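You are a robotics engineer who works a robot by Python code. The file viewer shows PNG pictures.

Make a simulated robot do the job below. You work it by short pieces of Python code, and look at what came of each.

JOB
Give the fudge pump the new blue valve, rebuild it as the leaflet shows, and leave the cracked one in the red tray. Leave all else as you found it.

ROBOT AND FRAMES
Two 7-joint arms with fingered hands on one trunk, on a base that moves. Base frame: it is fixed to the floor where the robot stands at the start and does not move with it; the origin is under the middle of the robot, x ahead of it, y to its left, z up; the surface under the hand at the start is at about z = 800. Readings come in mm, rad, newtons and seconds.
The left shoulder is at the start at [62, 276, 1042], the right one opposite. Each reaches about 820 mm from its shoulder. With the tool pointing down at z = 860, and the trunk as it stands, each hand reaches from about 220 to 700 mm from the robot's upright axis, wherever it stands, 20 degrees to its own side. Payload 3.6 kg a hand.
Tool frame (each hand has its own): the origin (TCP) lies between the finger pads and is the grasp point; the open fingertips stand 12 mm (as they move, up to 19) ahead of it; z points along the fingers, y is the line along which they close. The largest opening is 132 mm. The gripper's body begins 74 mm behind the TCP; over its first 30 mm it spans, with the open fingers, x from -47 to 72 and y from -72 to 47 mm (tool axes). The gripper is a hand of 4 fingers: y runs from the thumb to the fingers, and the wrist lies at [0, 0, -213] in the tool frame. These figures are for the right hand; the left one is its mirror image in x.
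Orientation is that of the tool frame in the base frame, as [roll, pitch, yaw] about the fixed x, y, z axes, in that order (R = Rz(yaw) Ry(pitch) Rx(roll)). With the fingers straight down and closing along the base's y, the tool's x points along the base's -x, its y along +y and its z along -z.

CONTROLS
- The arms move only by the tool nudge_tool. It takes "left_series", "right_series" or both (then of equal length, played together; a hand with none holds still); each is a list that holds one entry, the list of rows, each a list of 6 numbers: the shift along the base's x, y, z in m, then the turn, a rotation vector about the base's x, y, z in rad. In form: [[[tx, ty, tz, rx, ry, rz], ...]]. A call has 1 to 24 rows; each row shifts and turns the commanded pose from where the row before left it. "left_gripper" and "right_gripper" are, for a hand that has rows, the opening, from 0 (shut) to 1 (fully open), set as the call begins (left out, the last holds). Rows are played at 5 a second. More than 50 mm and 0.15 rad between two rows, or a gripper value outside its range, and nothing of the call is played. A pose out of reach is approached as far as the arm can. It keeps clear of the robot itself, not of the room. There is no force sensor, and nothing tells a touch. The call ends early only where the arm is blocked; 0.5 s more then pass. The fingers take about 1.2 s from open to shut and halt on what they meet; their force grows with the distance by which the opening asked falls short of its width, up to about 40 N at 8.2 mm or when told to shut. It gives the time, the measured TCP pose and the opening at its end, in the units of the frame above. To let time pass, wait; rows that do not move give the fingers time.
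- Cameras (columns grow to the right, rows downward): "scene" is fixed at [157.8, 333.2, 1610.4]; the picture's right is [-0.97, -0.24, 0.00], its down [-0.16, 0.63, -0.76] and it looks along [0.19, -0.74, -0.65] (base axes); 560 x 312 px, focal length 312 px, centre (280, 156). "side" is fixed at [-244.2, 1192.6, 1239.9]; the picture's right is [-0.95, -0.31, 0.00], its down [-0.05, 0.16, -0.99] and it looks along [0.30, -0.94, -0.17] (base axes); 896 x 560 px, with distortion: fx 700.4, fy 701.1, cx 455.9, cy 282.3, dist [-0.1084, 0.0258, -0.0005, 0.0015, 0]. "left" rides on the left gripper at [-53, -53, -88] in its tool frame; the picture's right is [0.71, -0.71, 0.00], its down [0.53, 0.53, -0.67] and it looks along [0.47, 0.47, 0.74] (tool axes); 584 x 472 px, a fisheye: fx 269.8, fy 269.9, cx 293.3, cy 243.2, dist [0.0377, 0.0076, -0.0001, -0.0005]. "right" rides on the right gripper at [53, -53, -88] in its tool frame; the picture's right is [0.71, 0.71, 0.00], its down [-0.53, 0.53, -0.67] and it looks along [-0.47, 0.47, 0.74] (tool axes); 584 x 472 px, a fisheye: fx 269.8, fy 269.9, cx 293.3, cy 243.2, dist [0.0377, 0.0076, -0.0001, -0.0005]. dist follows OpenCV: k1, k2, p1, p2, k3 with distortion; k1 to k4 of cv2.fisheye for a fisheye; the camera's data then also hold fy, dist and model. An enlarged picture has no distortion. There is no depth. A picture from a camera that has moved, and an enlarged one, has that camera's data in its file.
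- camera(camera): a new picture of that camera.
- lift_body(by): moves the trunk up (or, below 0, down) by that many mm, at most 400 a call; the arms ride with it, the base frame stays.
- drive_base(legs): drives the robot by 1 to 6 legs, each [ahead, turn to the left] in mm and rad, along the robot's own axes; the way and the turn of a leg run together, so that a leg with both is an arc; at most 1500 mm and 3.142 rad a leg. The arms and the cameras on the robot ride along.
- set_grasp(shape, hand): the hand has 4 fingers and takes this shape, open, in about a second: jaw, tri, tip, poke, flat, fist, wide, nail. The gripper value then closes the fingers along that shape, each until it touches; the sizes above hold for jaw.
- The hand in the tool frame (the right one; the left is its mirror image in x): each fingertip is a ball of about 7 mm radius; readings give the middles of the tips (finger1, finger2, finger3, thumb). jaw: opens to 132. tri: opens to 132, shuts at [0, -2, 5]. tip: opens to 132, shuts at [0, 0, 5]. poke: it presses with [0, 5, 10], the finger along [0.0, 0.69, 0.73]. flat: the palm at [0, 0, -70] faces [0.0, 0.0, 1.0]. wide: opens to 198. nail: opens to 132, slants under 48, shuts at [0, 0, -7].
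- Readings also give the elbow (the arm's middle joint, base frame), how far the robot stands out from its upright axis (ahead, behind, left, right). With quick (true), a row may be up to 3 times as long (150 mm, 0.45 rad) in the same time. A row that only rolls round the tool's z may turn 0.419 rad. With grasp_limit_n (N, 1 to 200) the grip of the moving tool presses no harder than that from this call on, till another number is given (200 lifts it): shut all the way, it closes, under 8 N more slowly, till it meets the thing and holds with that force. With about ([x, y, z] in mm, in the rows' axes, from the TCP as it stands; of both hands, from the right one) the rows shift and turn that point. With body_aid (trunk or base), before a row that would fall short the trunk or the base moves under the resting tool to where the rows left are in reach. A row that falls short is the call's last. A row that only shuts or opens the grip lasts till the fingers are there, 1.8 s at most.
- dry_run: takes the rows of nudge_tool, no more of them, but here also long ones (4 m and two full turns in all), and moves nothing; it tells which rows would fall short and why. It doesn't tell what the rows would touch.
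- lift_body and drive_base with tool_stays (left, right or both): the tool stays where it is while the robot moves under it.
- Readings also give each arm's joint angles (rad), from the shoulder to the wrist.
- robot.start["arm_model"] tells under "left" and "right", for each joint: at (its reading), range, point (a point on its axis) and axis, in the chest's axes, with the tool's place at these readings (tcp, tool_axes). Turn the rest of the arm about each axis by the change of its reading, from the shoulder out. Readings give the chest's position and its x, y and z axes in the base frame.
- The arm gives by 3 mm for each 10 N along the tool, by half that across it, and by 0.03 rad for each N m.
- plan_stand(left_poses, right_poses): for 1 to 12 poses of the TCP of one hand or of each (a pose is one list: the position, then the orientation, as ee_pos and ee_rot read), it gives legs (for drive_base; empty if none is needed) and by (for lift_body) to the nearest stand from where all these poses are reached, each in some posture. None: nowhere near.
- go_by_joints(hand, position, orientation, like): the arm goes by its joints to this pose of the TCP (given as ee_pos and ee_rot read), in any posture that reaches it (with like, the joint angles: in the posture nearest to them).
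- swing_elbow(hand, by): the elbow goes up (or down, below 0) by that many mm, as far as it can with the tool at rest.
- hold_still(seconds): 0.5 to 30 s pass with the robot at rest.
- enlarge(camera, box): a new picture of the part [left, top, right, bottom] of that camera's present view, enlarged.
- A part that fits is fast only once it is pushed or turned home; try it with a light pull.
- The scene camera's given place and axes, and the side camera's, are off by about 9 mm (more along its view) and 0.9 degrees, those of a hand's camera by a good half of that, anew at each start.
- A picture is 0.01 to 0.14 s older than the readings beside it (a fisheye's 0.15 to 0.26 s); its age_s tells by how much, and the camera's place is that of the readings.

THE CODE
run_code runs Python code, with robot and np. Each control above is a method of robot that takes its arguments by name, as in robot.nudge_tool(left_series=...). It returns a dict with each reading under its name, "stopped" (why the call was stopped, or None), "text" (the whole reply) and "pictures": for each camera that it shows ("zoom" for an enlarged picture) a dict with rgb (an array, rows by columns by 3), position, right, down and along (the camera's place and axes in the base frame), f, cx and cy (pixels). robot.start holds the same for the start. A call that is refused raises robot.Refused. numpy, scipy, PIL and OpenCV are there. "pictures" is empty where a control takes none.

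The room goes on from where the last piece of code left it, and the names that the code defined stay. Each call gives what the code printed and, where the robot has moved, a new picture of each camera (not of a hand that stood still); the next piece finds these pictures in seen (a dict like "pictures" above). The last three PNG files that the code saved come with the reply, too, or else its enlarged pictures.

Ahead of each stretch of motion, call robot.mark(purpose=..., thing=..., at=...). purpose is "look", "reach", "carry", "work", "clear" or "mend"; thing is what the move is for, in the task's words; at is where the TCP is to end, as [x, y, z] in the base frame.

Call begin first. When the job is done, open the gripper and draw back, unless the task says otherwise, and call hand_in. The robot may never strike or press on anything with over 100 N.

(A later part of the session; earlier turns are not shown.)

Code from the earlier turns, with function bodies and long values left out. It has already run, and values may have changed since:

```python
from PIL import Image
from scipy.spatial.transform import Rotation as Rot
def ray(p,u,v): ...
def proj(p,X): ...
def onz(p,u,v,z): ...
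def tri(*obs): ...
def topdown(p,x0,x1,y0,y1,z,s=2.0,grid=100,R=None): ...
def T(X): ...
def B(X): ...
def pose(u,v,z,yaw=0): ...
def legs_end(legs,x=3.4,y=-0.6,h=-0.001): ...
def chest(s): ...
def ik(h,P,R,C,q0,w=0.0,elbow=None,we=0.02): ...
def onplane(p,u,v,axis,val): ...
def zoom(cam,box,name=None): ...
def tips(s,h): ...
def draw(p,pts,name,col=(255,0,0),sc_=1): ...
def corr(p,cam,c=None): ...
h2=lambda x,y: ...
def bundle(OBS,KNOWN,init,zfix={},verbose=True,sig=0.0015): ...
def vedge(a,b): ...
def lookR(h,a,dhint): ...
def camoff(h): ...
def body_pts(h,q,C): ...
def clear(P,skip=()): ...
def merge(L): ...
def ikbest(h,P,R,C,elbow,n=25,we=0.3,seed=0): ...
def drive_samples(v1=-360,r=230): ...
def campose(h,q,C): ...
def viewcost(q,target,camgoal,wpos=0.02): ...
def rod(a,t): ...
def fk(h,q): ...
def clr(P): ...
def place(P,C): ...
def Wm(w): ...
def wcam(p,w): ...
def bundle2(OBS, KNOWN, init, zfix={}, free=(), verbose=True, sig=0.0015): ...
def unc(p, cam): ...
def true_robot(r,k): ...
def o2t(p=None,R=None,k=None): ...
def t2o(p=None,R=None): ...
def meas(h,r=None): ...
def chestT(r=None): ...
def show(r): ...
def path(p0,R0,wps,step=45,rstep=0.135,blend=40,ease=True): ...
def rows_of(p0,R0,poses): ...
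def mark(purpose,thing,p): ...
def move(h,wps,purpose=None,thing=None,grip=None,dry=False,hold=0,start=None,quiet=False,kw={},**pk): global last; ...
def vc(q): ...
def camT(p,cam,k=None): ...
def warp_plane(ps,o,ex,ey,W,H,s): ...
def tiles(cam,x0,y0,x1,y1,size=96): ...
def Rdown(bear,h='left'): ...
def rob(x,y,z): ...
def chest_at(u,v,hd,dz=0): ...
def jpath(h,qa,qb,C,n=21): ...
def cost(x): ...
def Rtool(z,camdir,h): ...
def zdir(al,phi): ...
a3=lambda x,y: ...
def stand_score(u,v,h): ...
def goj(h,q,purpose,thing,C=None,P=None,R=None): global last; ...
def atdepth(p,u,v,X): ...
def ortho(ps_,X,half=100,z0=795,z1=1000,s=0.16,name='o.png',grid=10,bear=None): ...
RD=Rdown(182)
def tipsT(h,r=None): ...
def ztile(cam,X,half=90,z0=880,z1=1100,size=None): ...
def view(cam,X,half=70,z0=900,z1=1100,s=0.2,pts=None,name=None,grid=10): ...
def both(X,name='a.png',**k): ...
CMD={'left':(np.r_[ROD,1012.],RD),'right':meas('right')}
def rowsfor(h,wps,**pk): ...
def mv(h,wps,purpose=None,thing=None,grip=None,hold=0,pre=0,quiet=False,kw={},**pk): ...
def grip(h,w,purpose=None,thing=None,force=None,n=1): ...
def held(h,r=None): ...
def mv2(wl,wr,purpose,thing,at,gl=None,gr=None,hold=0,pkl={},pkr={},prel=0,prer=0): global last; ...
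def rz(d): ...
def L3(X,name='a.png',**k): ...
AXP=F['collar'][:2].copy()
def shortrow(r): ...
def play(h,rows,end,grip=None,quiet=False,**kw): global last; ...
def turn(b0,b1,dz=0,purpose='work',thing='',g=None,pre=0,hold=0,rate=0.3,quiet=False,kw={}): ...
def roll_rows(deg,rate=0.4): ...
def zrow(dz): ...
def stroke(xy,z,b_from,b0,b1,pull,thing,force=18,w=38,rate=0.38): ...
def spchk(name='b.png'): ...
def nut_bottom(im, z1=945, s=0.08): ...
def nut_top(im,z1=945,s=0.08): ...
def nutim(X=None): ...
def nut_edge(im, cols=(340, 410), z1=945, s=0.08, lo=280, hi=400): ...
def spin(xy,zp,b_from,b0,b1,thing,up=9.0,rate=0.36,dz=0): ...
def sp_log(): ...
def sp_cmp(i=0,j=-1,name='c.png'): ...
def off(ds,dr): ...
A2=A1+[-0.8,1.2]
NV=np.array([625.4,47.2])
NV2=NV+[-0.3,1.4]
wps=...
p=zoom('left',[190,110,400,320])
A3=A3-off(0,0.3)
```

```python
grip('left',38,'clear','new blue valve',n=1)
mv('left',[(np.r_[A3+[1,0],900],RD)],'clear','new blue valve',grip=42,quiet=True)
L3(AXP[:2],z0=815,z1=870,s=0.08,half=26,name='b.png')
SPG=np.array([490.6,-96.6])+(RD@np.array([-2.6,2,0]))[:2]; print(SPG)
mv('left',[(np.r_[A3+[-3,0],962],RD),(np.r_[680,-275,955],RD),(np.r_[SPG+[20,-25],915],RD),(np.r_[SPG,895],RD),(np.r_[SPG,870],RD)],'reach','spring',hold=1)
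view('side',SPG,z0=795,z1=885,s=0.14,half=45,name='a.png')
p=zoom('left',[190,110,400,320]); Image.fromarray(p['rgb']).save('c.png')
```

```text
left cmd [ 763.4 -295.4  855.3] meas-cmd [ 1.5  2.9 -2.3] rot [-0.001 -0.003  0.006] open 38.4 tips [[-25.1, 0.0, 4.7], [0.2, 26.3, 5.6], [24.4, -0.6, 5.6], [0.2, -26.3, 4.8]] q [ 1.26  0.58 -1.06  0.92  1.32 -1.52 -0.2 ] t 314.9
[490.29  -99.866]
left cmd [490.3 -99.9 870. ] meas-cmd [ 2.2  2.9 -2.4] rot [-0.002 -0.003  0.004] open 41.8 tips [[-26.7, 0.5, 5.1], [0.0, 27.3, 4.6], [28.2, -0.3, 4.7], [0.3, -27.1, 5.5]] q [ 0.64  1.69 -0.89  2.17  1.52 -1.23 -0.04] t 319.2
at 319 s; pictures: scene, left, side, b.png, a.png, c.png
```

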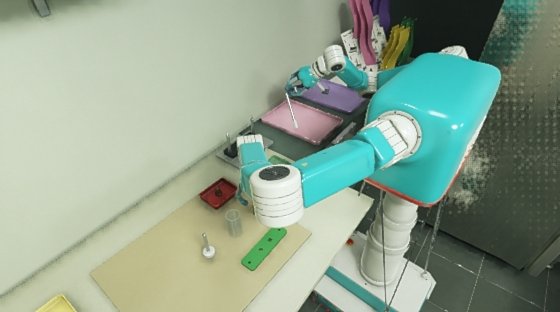

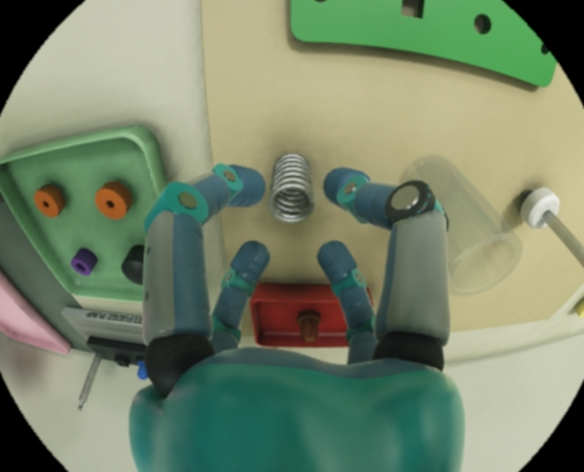

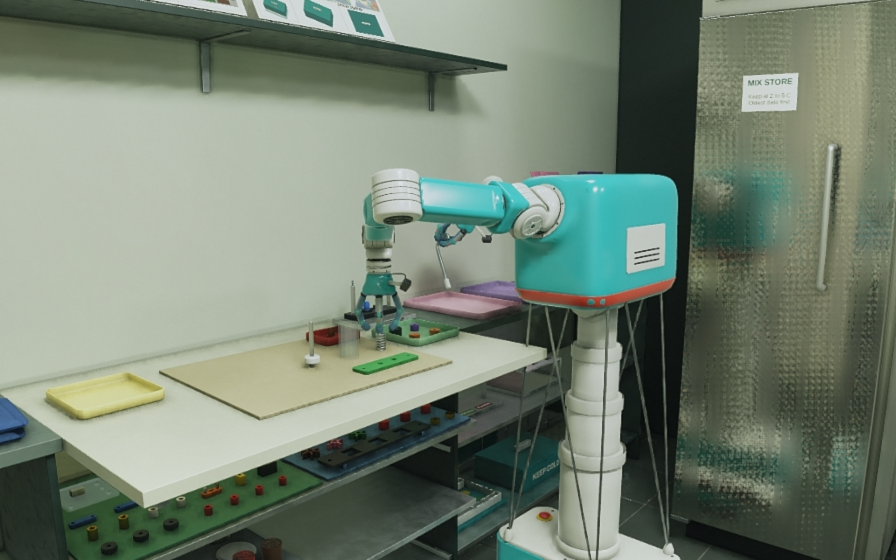

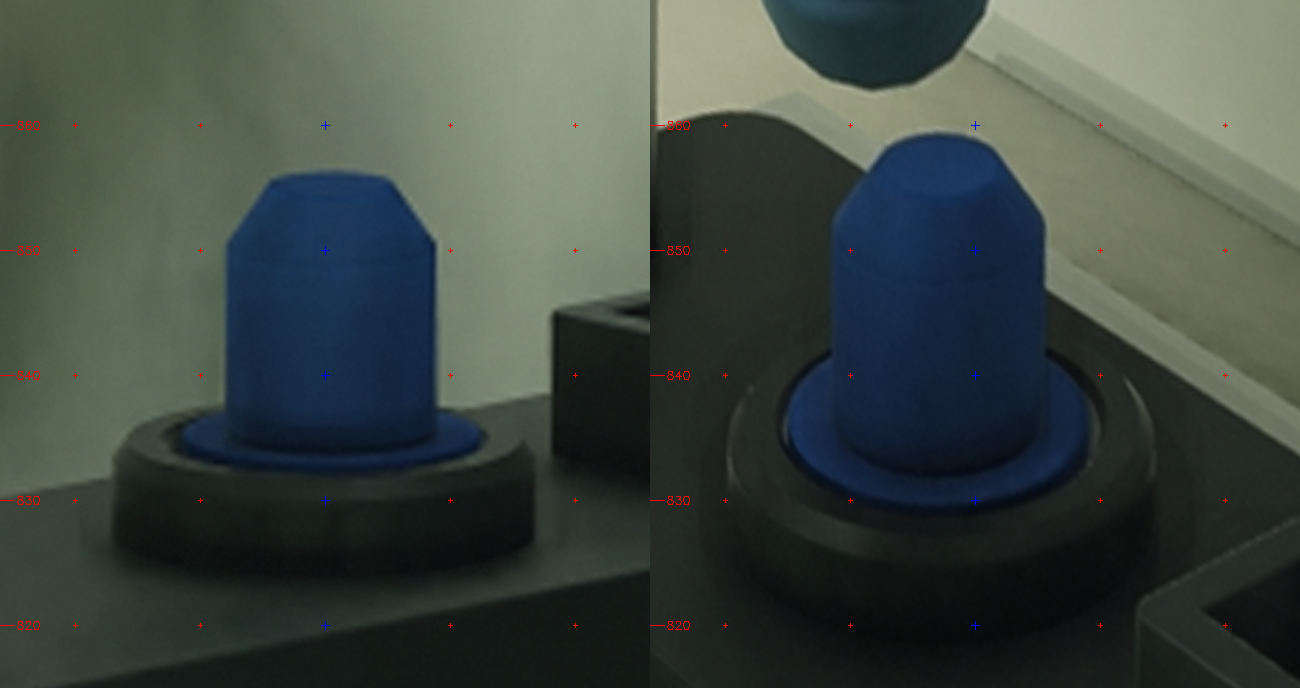

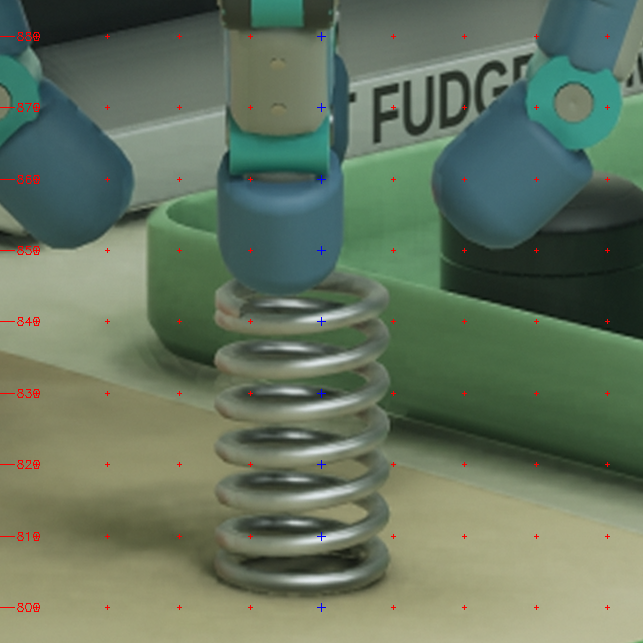

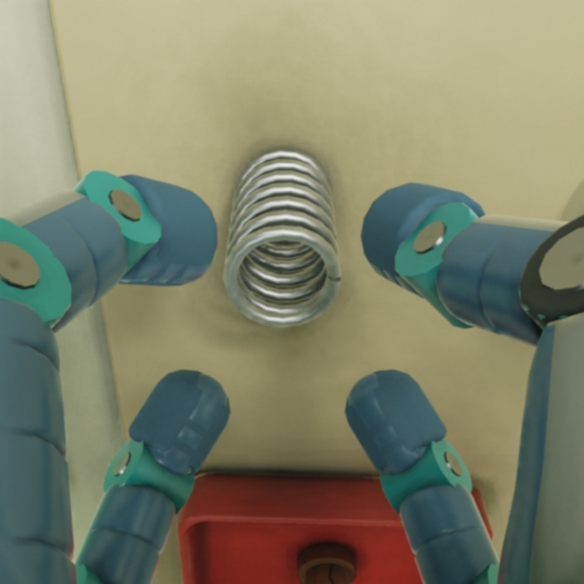

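```python
SPG2=SPG+[-2.4,-1.2]
mv('left',[(np.r_[SPG2,848.5],RD)],'reach','spring',hold=1)
p=zoom('left',[190,110,400,320]); Image.fromarray(p['rgb']).save('b.png')
grip('left',0,'reach','spring',force=8,n=1)
A4=A3+[1.0,-0.8]
wps=[(np.r_[SPG2,880],RD),(np.r_[SPG2+[20,-25],925],RD),(np.r_[685,-283,965],RD),(np.r_[A4,965],RD),(np.r_[A4,930],RD),(np.r_[A4,903],RD)]
mv('left',wps,'carry','spring',hold=2)
L3(AXP[:2],z0=825,z1=905,s=0.1,half=32)
p=zoom('left',[190,110,400,320]); Image.fromarray(p['rgb']).save('c.png')
```

```text
left cmd [ 487.9 -101.1  848.5] meas-cmd [ 0.8  1.8 -1.6] rot [-0.002 -0.003  0.006] open 41.8 tips [[-26.7, 0.5, 5.1], [0.0, 27.3, 4.6], [28.2, -0.3, 4.7], [0.3, -27.1, 5.5]] q [ 0.6   1.66 -0.92  2.17  1.46 -1.2  -0.02] t 320.1
left cmd [ 487.9 -101.1  848.5] meas-cmd [ 0.7  1.4 -2. ] rot [-0.001 -0.003  0.004] open 19.8 tips [[-16.3, -0.2, 4.5], [-0.1, 18.2, 5.6], [16.5, 0.3, 5.2], [0.4, -14.6, 4.8]] q [ 0.6   1.66 -0.92  2.17  1.46 -1.2  -0.02] t 321.6
left cmd [ 764.4 -296.2  903. ] meas-cmd [1.9 1.4 1.1] rot [ 0.    -0.004  0.004] open 19.7 tips [[-17.1, -0.1, 4.0], [-0.1, 18.2, 5.6], [16.5, 0.3, 5.2], [0.4, -14.6, 4.8]] q [ 1.34  0.63 -1.06  0.96  1.38 -1.6  -0.18] t 324.9
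at 325 s; pictures: scene, left, side, b.png, a.png, c.png
```

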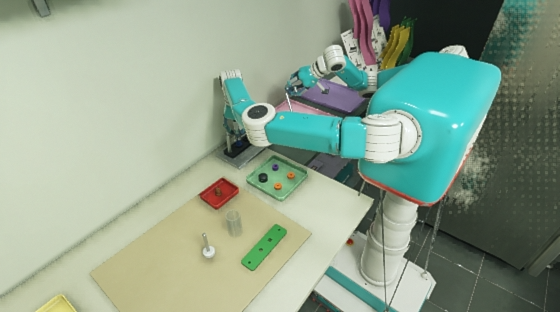

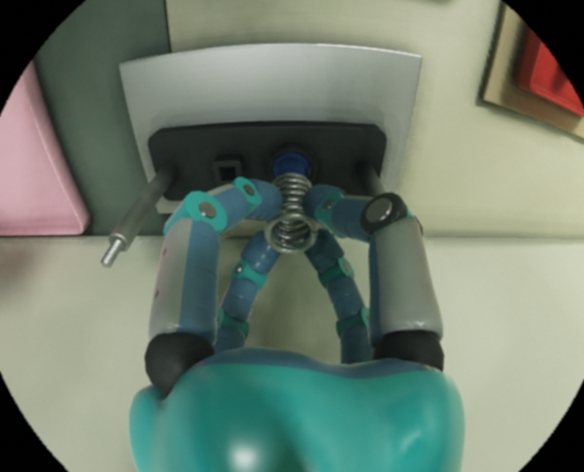

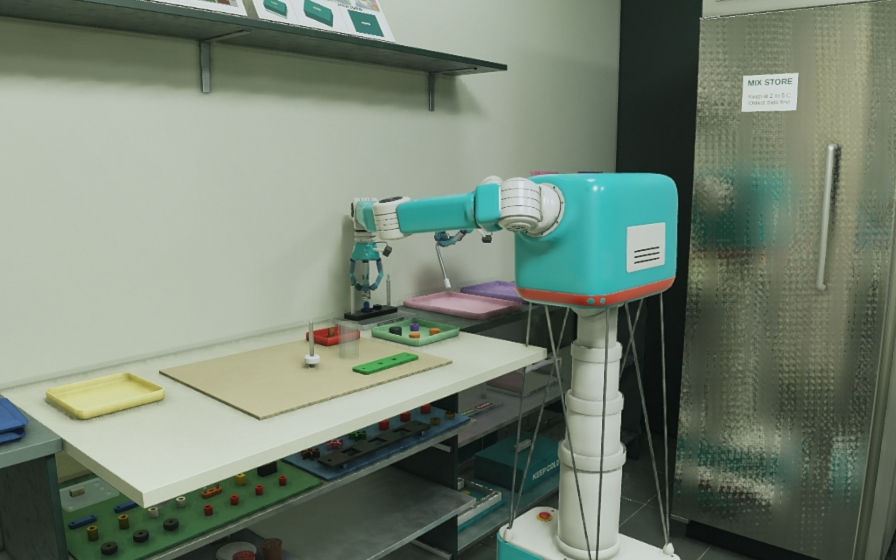

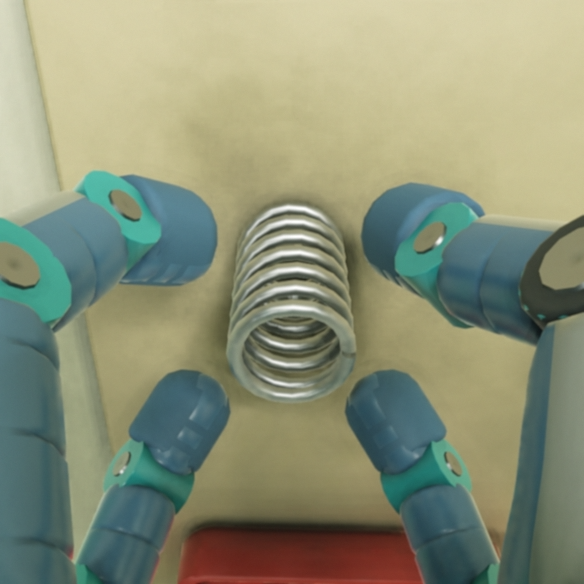

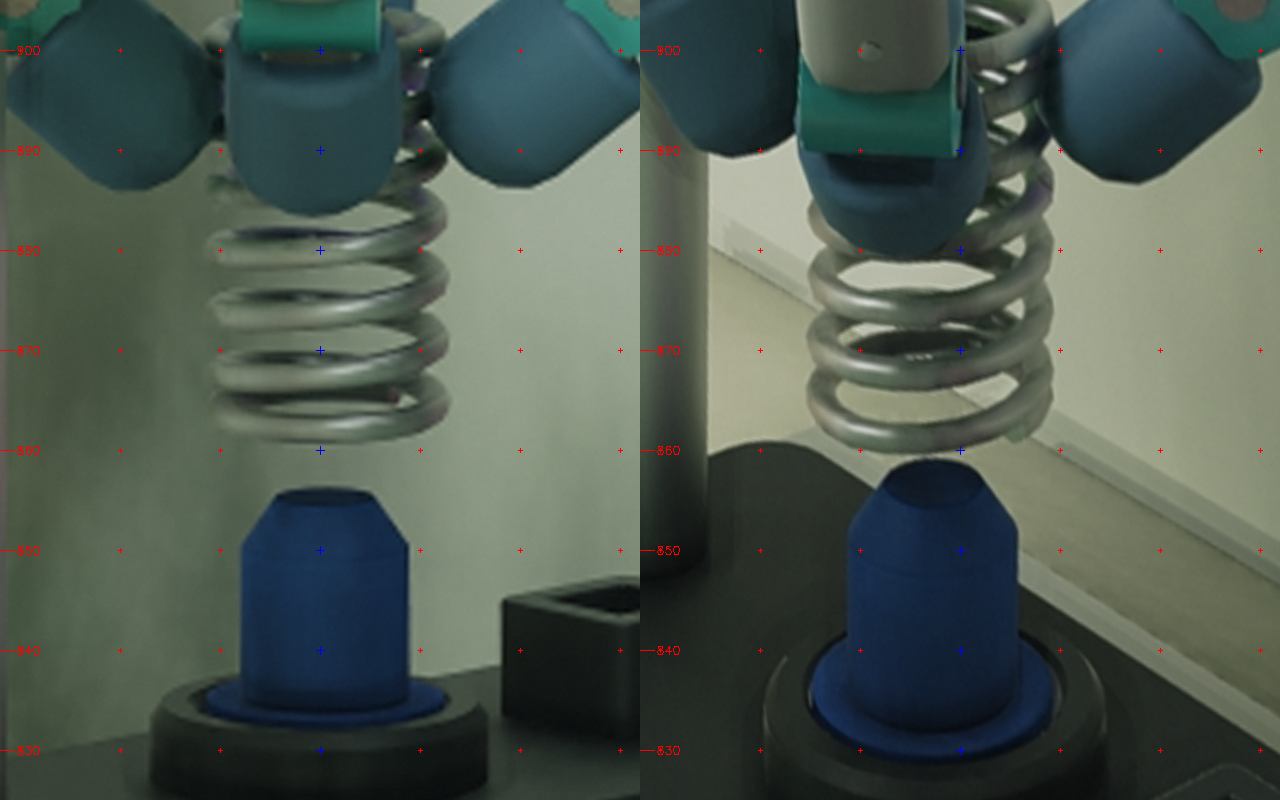

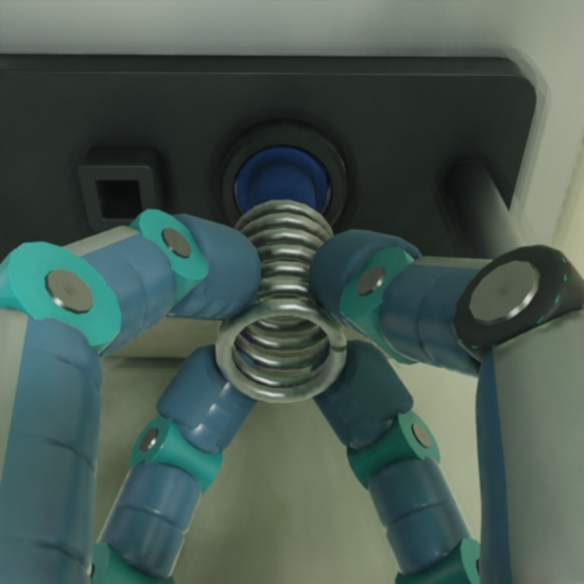

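```python
A4=A4-off(0.7,-0.35); print(A4)
mv('left',[(np.r_[A4,876.2],RD)],'carry','spring',hold=1,step=8)
L3(AXP[:2],z0=820,z1=890,s=0.1,half=32)
```

```text
[ 765.079 -295.9  ]
left cmd [ 765.1 -295.9  876.2] meas-cmd [ 1.9 -0.4 -0.1] rot [ 0.    -0.004  0.004] open 19.6 tips [[-17.2, 0.1, 5.5], [-0.1, 18.2, 5.6], [16.5, 0.3, 5.2], [0.4, -14.6, 4.8]] q [ 1.3   0.6  -1.07  0.94  1.35 -1.55 -0.19] t 326.6
at 327 s; pictures: scene, left, side, a.png
```

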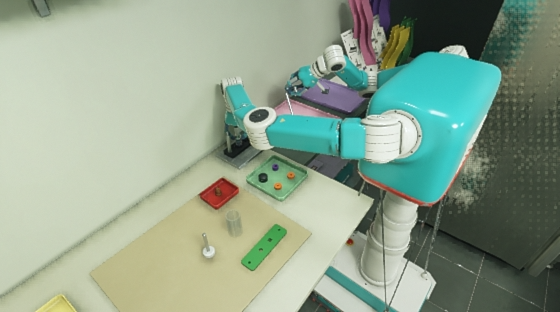

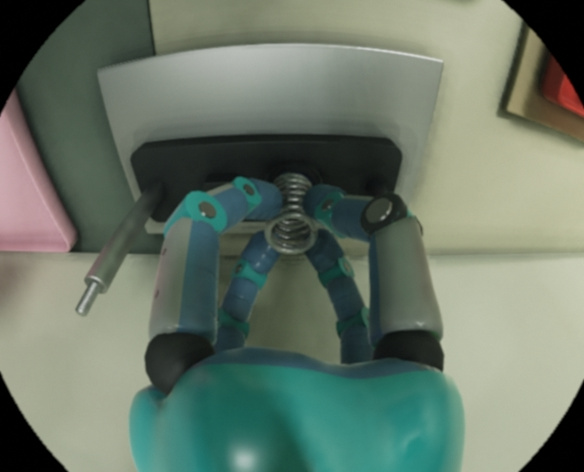

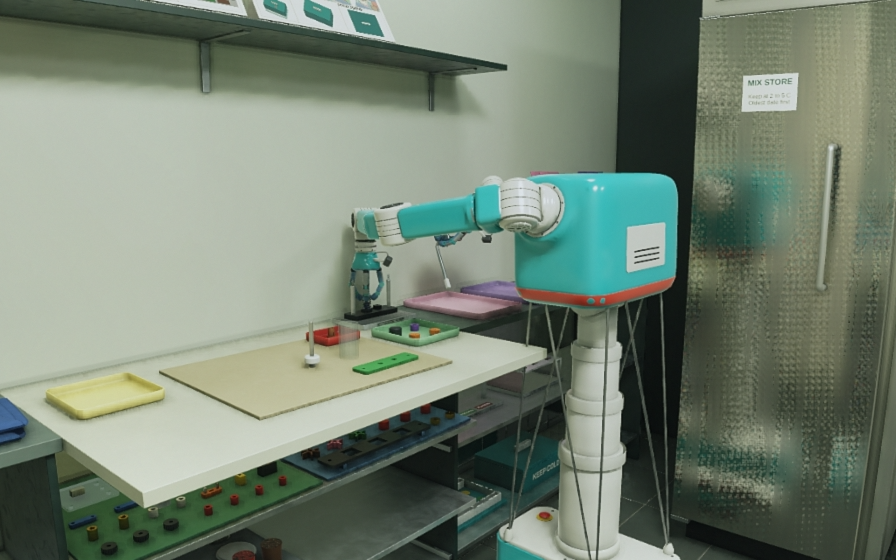

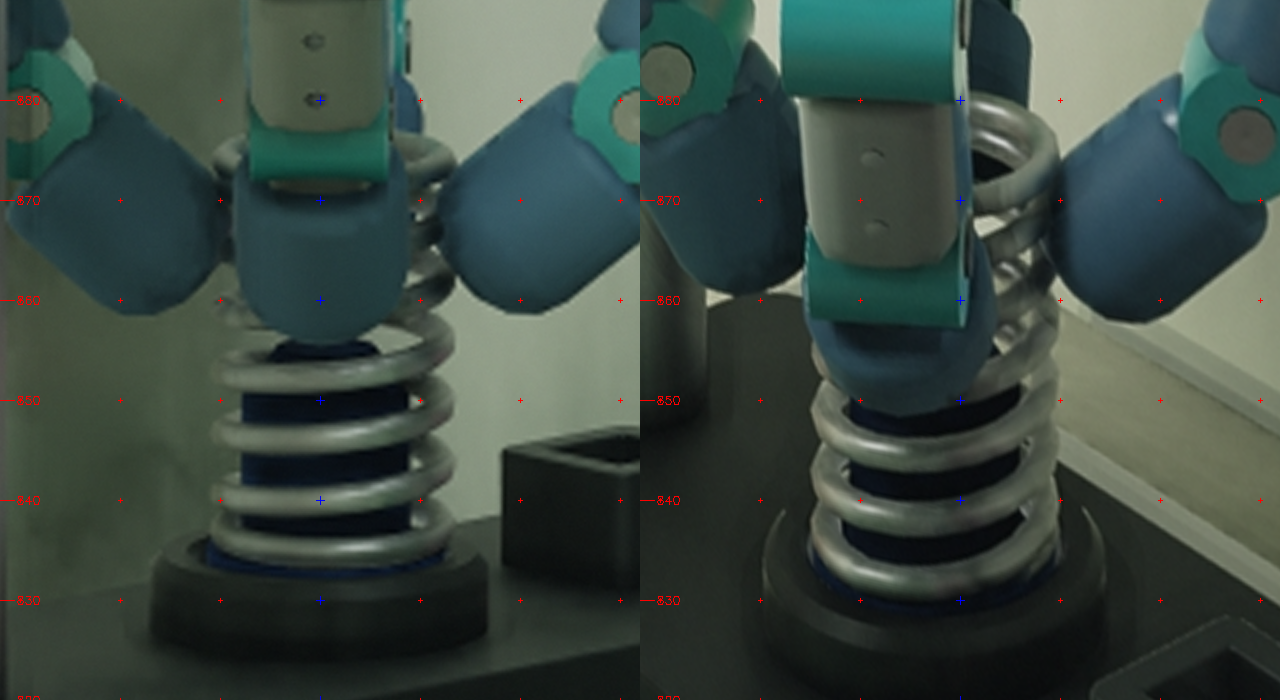

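```python
A4=A4-off(1.4,0); print(A4)
mv('left',[(np.r_[A4,876.2],RD)],'carry','spring',hold=1)
grip('left',38,'clear','spring',n=1)
mv('left',[(np.r_[A4,915],RD)],'clear','spring',quiet=True)
L3(AXP[:2],z0=820,z1=890,s=0.1,half=32,name='b.png')
PLG=np.array([490.4,98.9])-[1.2,1.0]
mv('left',[(np.r_[A4+[-3,0],962],RD),(np.r_[690,-250,965],RD),(np.r_[PLG+[25,-40],965],RD),(np.r_[PLG,955],RD),(np.r_[PLG,927],RD)],'reach','plunger',hold=1)
view('side',PLG,z0=870,z1=950,s=0.14,half=45,name='a.png')
p=zoom('left',[190,110,400,320]); Image.fromarray(p['rgb']).save('c.png')
```

```text
[ 765.936 -294.789]
left cmd [ 765.9 -294.8  876.2] meas-cmd [ 0.7 -0.4  0.1] rot [-0.002 -0.003  0.004] open 19.8 tips [[-16.7, 0.4, 3.8], [-0.1, 18.2, 5.6], [16.5, 0.3, 5.2], [0.4, -14.6, 4.8]] q [ 1.3   0.6  -1.07  0.93  1.35 -1.55 -0.19] t 327.5
left cmd [ 765.9 -294.8  876.2] meas-cmd [ 0.1  0.4 -1.2] rot [-0.001 -0.003  0.006] open 36.5 tips [[-25.1, -0.5, 4.6], [0.4, 25.7, 4.3], [24.1, 0.0, 6.1], [-0.1, -25.4, 5.5]] q [ 1.3   0.6  -1.07  0.93  1.35 -1.55 -0.19] t 329.0
left cmd [489.2  97.9 927. ] meas-cmd [-0.5 -1.2 -2.6] rot [-0.    -0.005  0.004] open 36.5 tips [[-25.1, -0.5, 4.6], [0.4, 25.7, 4.3], [24.1, 0.0, 6.1], [-0.1, -25.4, 5.5]] q [ 0.57  1.94 -0.94  1.66  1.92 -1.18 -0.82] t 334.7
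at 335 s; pictures: scene, left, side, b.png, a.png, c.png
```

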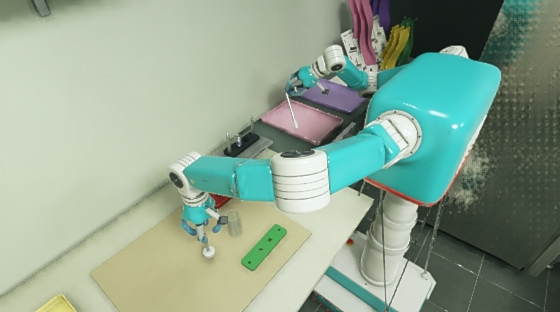

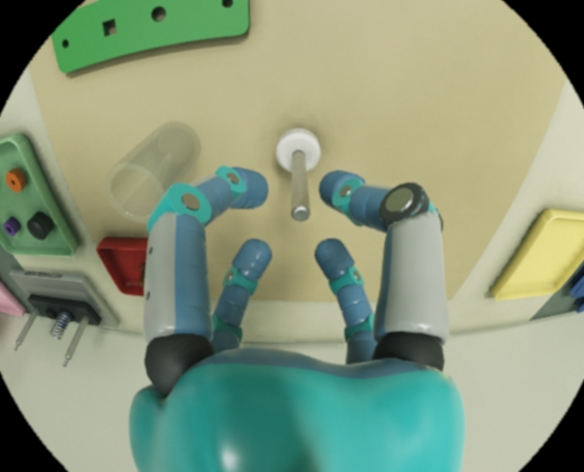

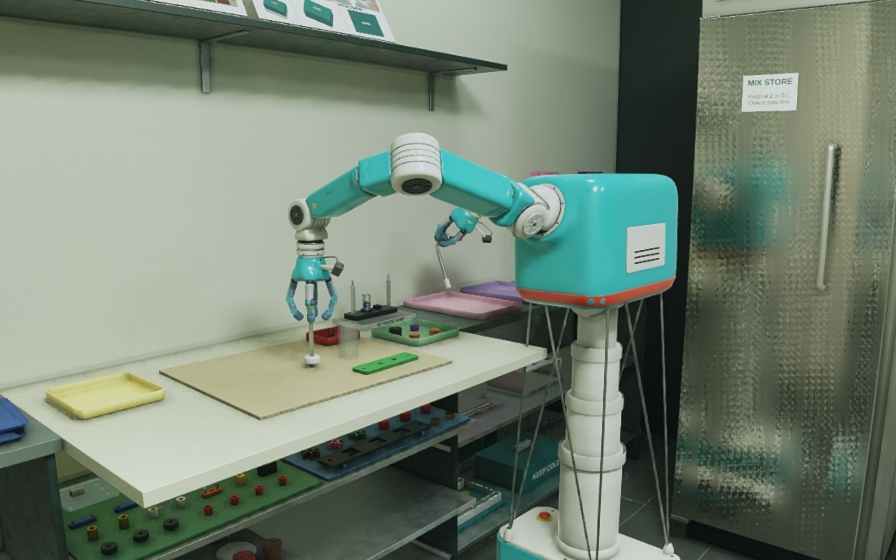

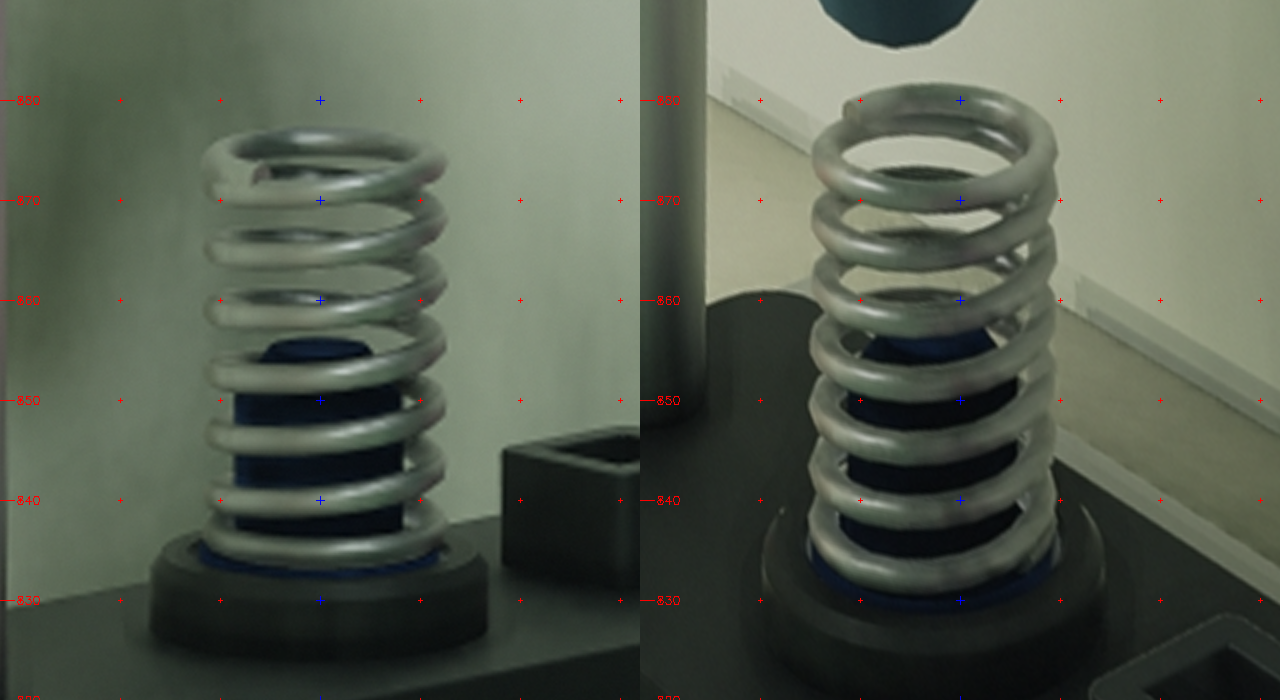

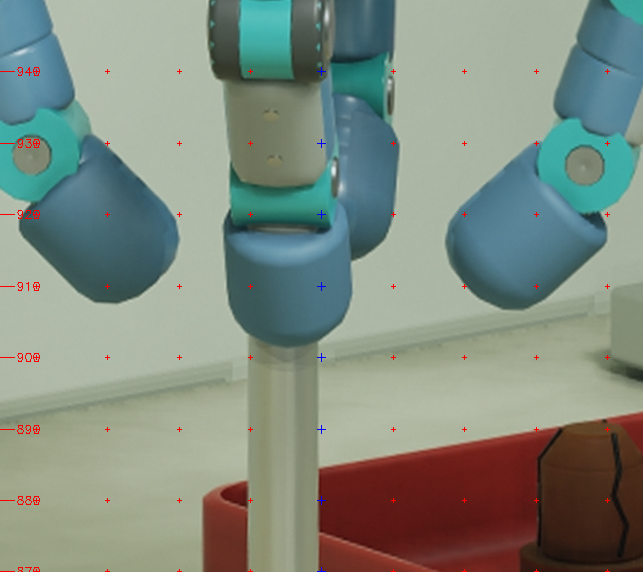

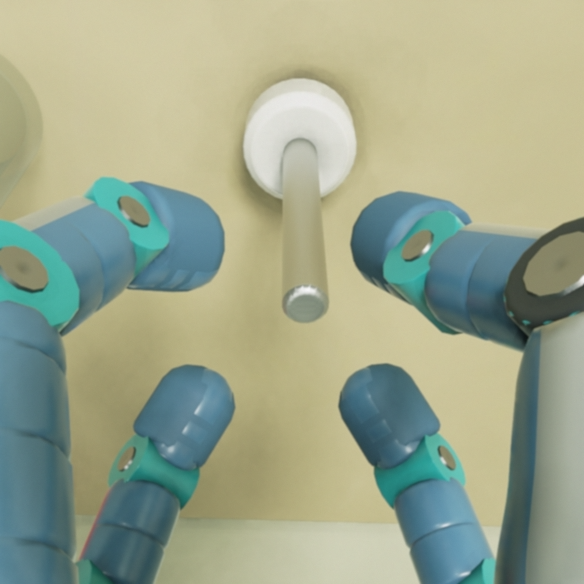

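```python
PLG2=PLG+[2.0,3.4]
mv('left',[(np.r_[PLG2,899],RD)],'reach','plunger',hold=1)
view('side',PLG,z0=850,z1=930,s=0.14,half=45,name='a.png')
p=zoom('left',[190,110,400,320]); Image.fromarray(p['rgb']).save('c.png')
```

```text
left cmd [491.2 101.3 899. ] meas-cmd [ 1.3 -2.  -3. ] rot [-0.001 -0.003  0.006] open 36.5 tips [[-25.1, -0.5, 4.6], [0.4, 25.7, 4.3], [24.1, 0.0, 6.1], [-0.1, -25.4, 5.5]] q [ 0.55  1.88 -0.96  1.63  1.88 -1.13 -0.82] t 335.6
at 336 s; pictures: scene, left, side, a.png, c.png
```

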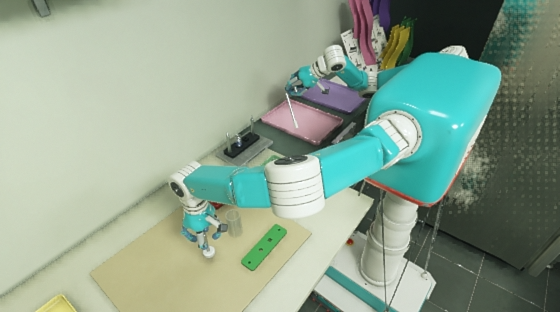

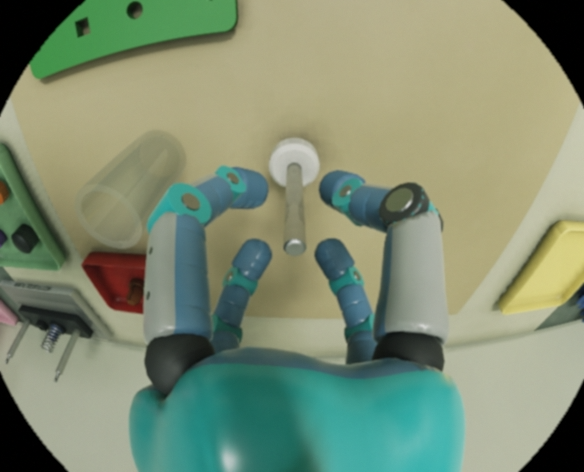

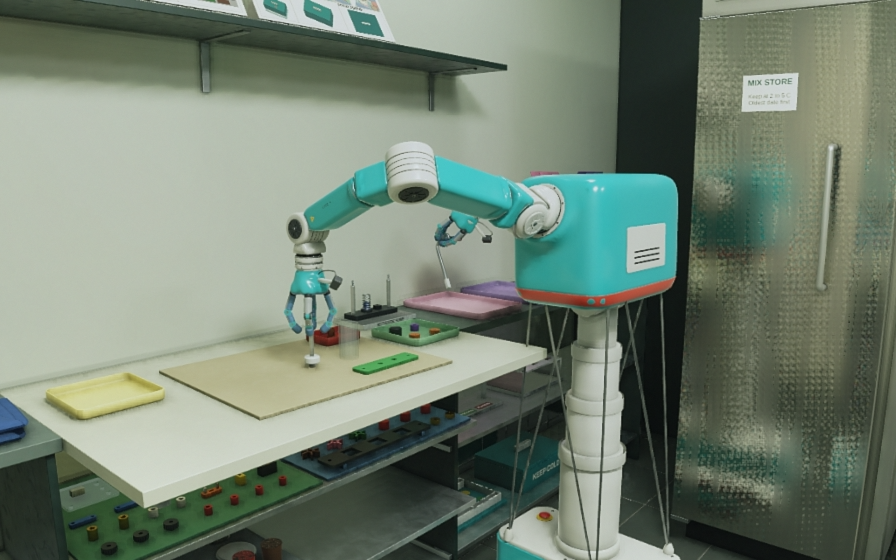

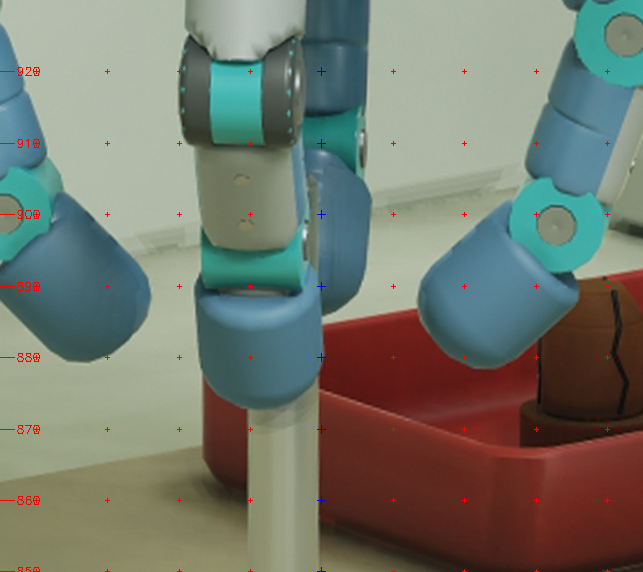

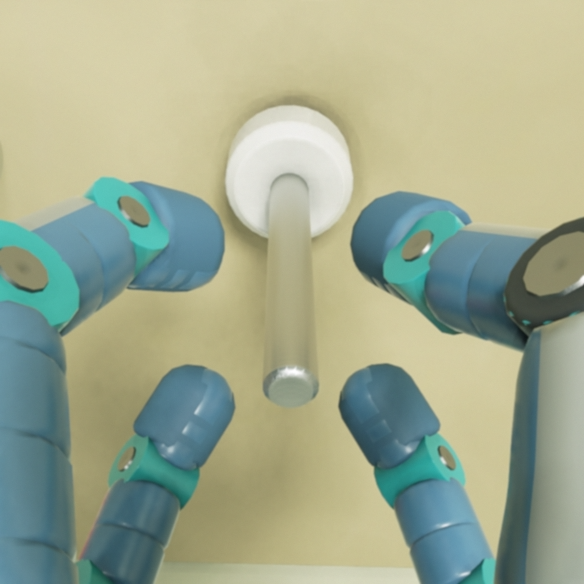

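```python
grip('left',0,'reach','plunger',force=10,n=1)
A5=np.array([766.8,-295.2])
wps=[(np.r_[PLG2,940],RD),(np.r_[PLG2+[25,-35],1010],RD),(np.r_[690,-270,1030],RD),(np.r_[A5,1025],RD),(np.r_[A5,1000],RD),(np.r_[A5,976],RD)]
mv('left',wps,'carry','plunger',hold=2)
L3(AXP[:2],z0=850,z1=980,s=0.14,half=32)
p=zoom('left',[190,110,400,320]); Image.fromarray(p['rgb']).save('c.png'); sp_log()
```

```text
left cmd [491.2 101.3 899. ] meas-cmd [ 1.5 -2.1 -2.9] rot [-0.001 -0.003  0.006] open 5.7 tips [[-9.7, -0.5, 4.9], [0.3, 12.2, 4.3], [7.4, 0.1, 5.1], [0.1, -7.8, 4.2]] q [ 0.55  1.88 -0.96  1.63  1.88 -1.13 -0.82] t 337.7
left cmd [ 766.8 -295.2  976. ] meas-cmd [ 1.3  0.1 -0.3] rot [-0.001 -0.003  0.006] open 5.6 tips [[-8.7, -0.1, 5.2], [0.3, 12.2, 4.3], [7.4, 0.1, 5.1], [0.1, -7.8, 4.2]] q [ 1.46  0.66 -1.04  0.95  1.43 -1.71 -0.18] t 341.8
right 14.8 [[10.9, 0.0, 4.9], [0.3, 12.2, 4.3], [-5.2, 0.8, 0.0], [0.3, -4.7, -0.1]]
at 342 s; pictures: scene, left, side, a.png, c.png
```

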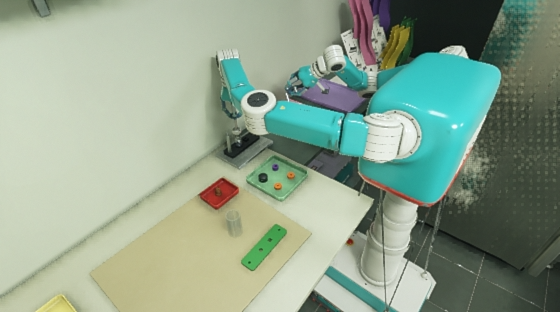

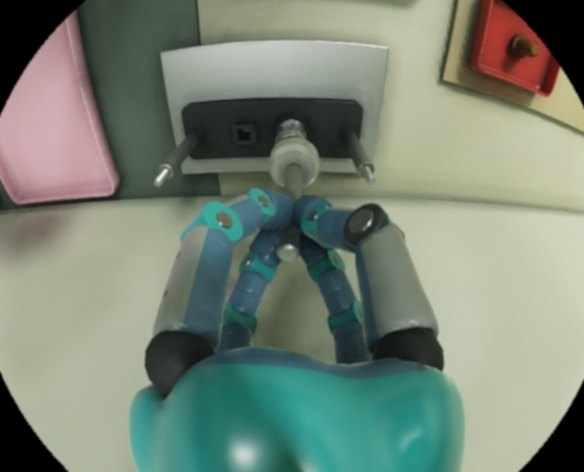

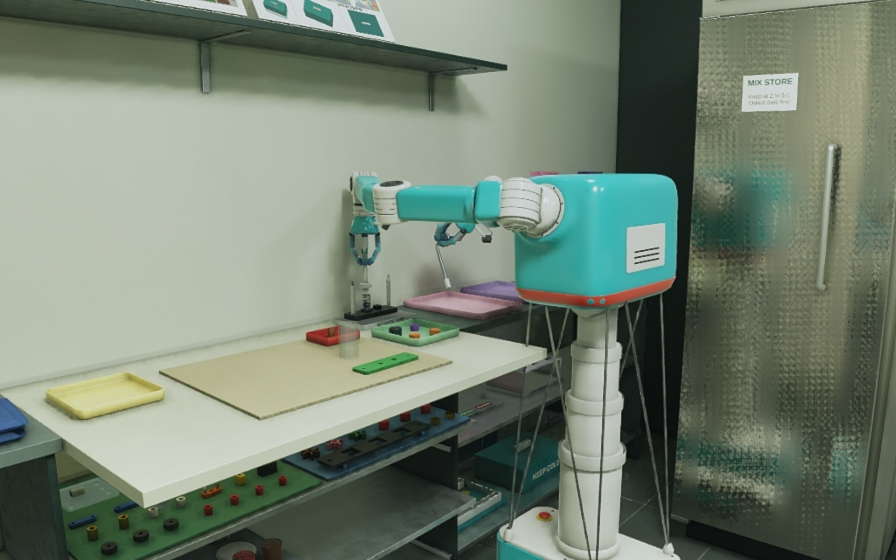

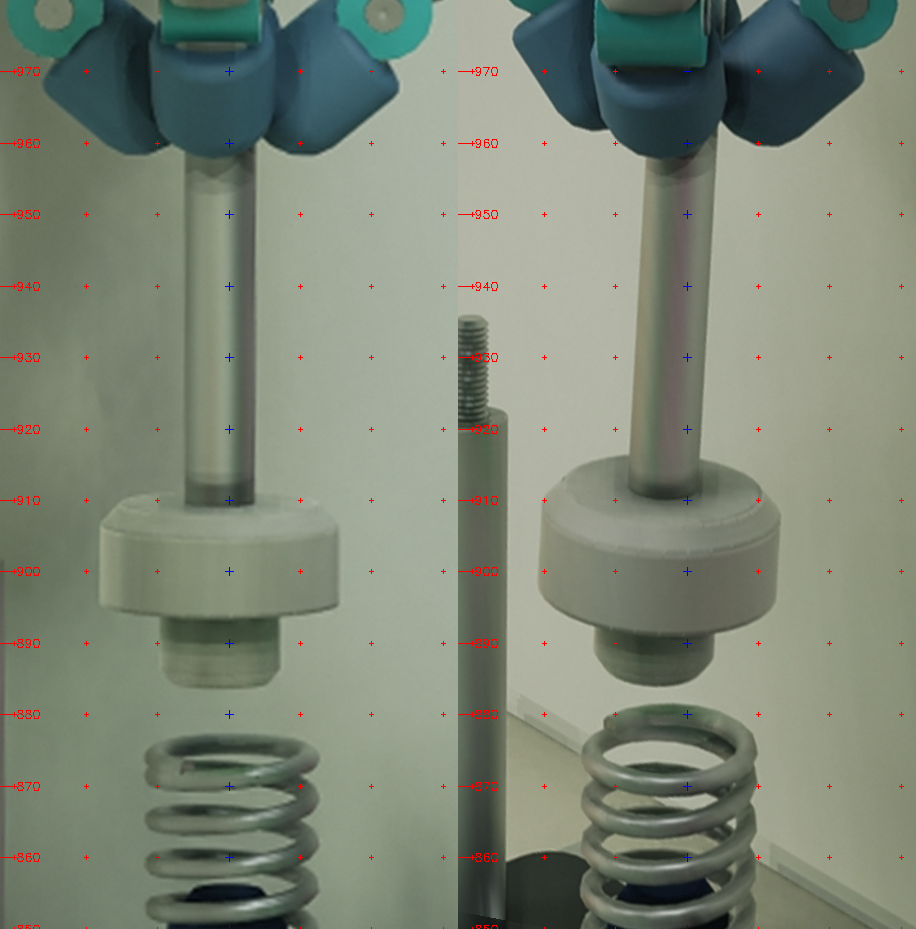

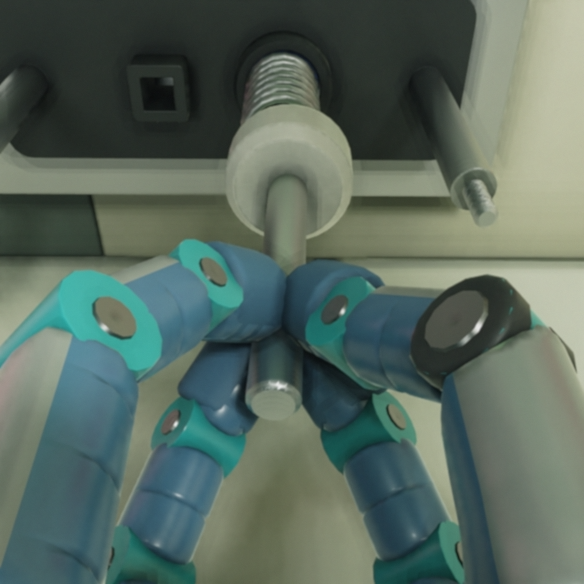

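```python
def tiltR(ds_deg,dr_deg):
    """rotation that takes out a lean whose top lies ds, dr degrees toward side-ex and right-ex"""
    d=off(np.radians(ds_deg),np.radians(dr_deg)); z=np.r_[d,1.]; z/=np.linalg.norm(z)
    ax=np.cross(z,[0,0,1.]); return Rot.from_rotvec(ax/np.linalg.norm(ax)*np.arcsin(np.linalg.norm(ax))).as_matrix()
Rc=tiltR(0,2.8)
p0=CMD['left'][0]; sp=p0+np.r_[off(0,-4.5),-91]
tgt=sp+np.r_[-off(-1.7+0.2,-2.1),-5.5]+Rc@(p0-sp); print(tgt)
RP=Rc@RD
mv('left',[(tgt,RP)],'carry','plunger',hold=2)
L3(AXP[:2],z0=850,z1=980,s=0.14,half=32)
```

```text
[ 764.1   -294.849  970.612]
left cmd [ 764.1 -294.8  970.6] meas-cmd [ 1.  -0.3 -0.5] rot [0.    0.    0.005] open 5.6 tips [[-8.7, -0.1, 5.2], [0.3, 12.2, 4.3], [7.4, 0.1, 5.1], [0.1, -7.8, 4.2]] q [ 1.42  0.71 -1.02  1.05  1.43 -1.67 -0.14] t 342.9
at 343 s; pictures: scene, left, side, a.png
```

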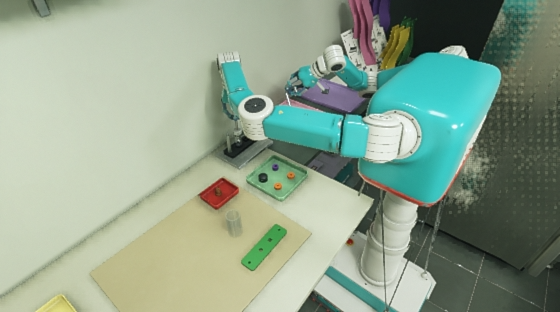

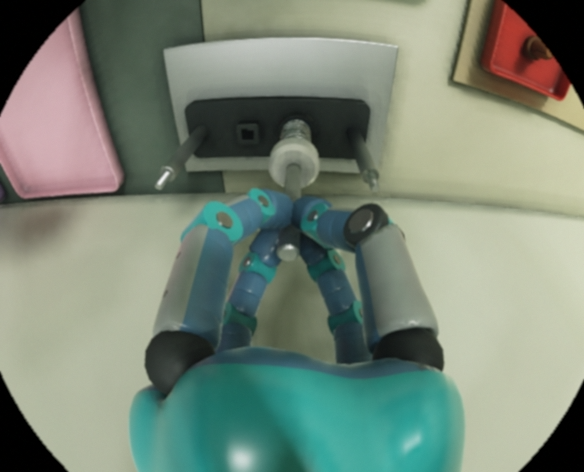

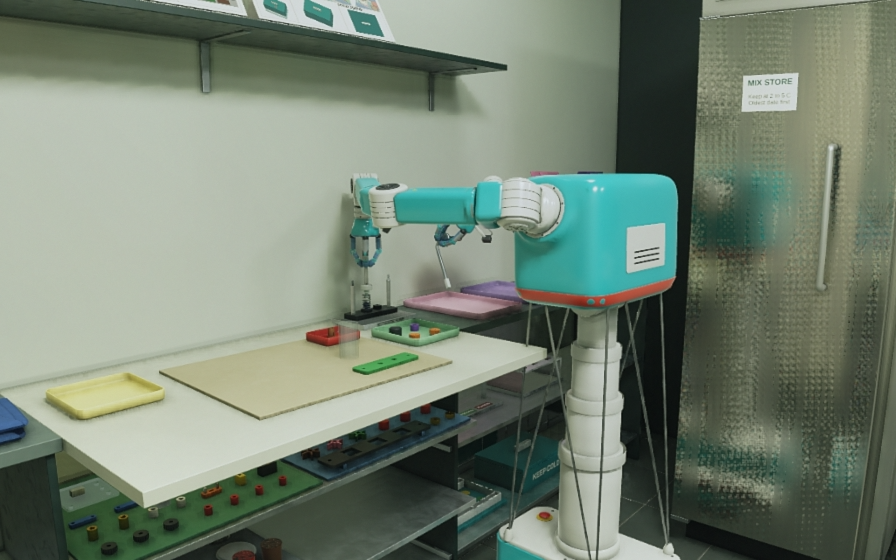

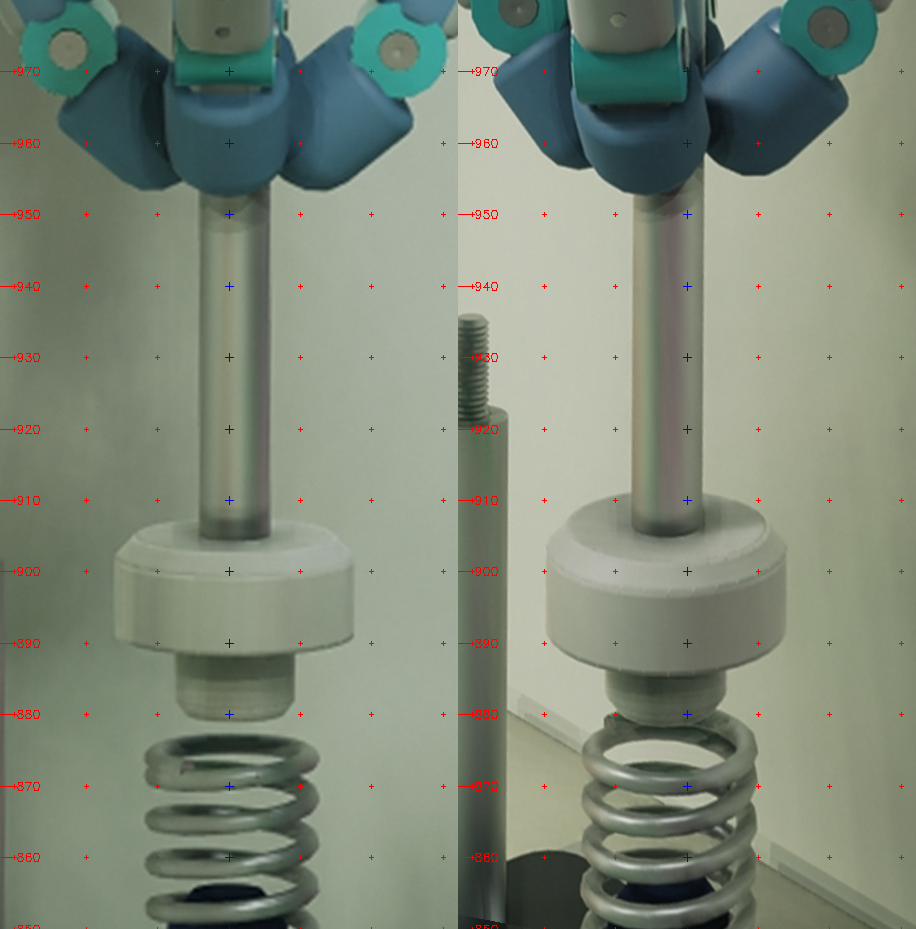

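```python
tgt=CMD['left'][0]+np.r_[-off(0.6,-0.4),-15.0]
mv('left',[(tgt,RP)],'carry','plunger',hold=1,step=6)
L3(AXP[:2],z0=820,z1=950,s=0.14,half=32)
```

```text
left cmd [ 764.8 -294.6  955.6] meas-cmd [ 1.8 -0.2 -0.3] rot [0.    0.    0.005] open 5.1 tips [[-8.7, -0.1, 5.2], [0.3, 12.2, 4.3], [7.4, 0.1, 5.1], [0.5, -7.2, 5.5]] q [ 1.39  0.7  -1.03  1.05  1.42 -1.65 -0.14] t 344.4
at 344 s; pictures: scene, left, side, a.png
```

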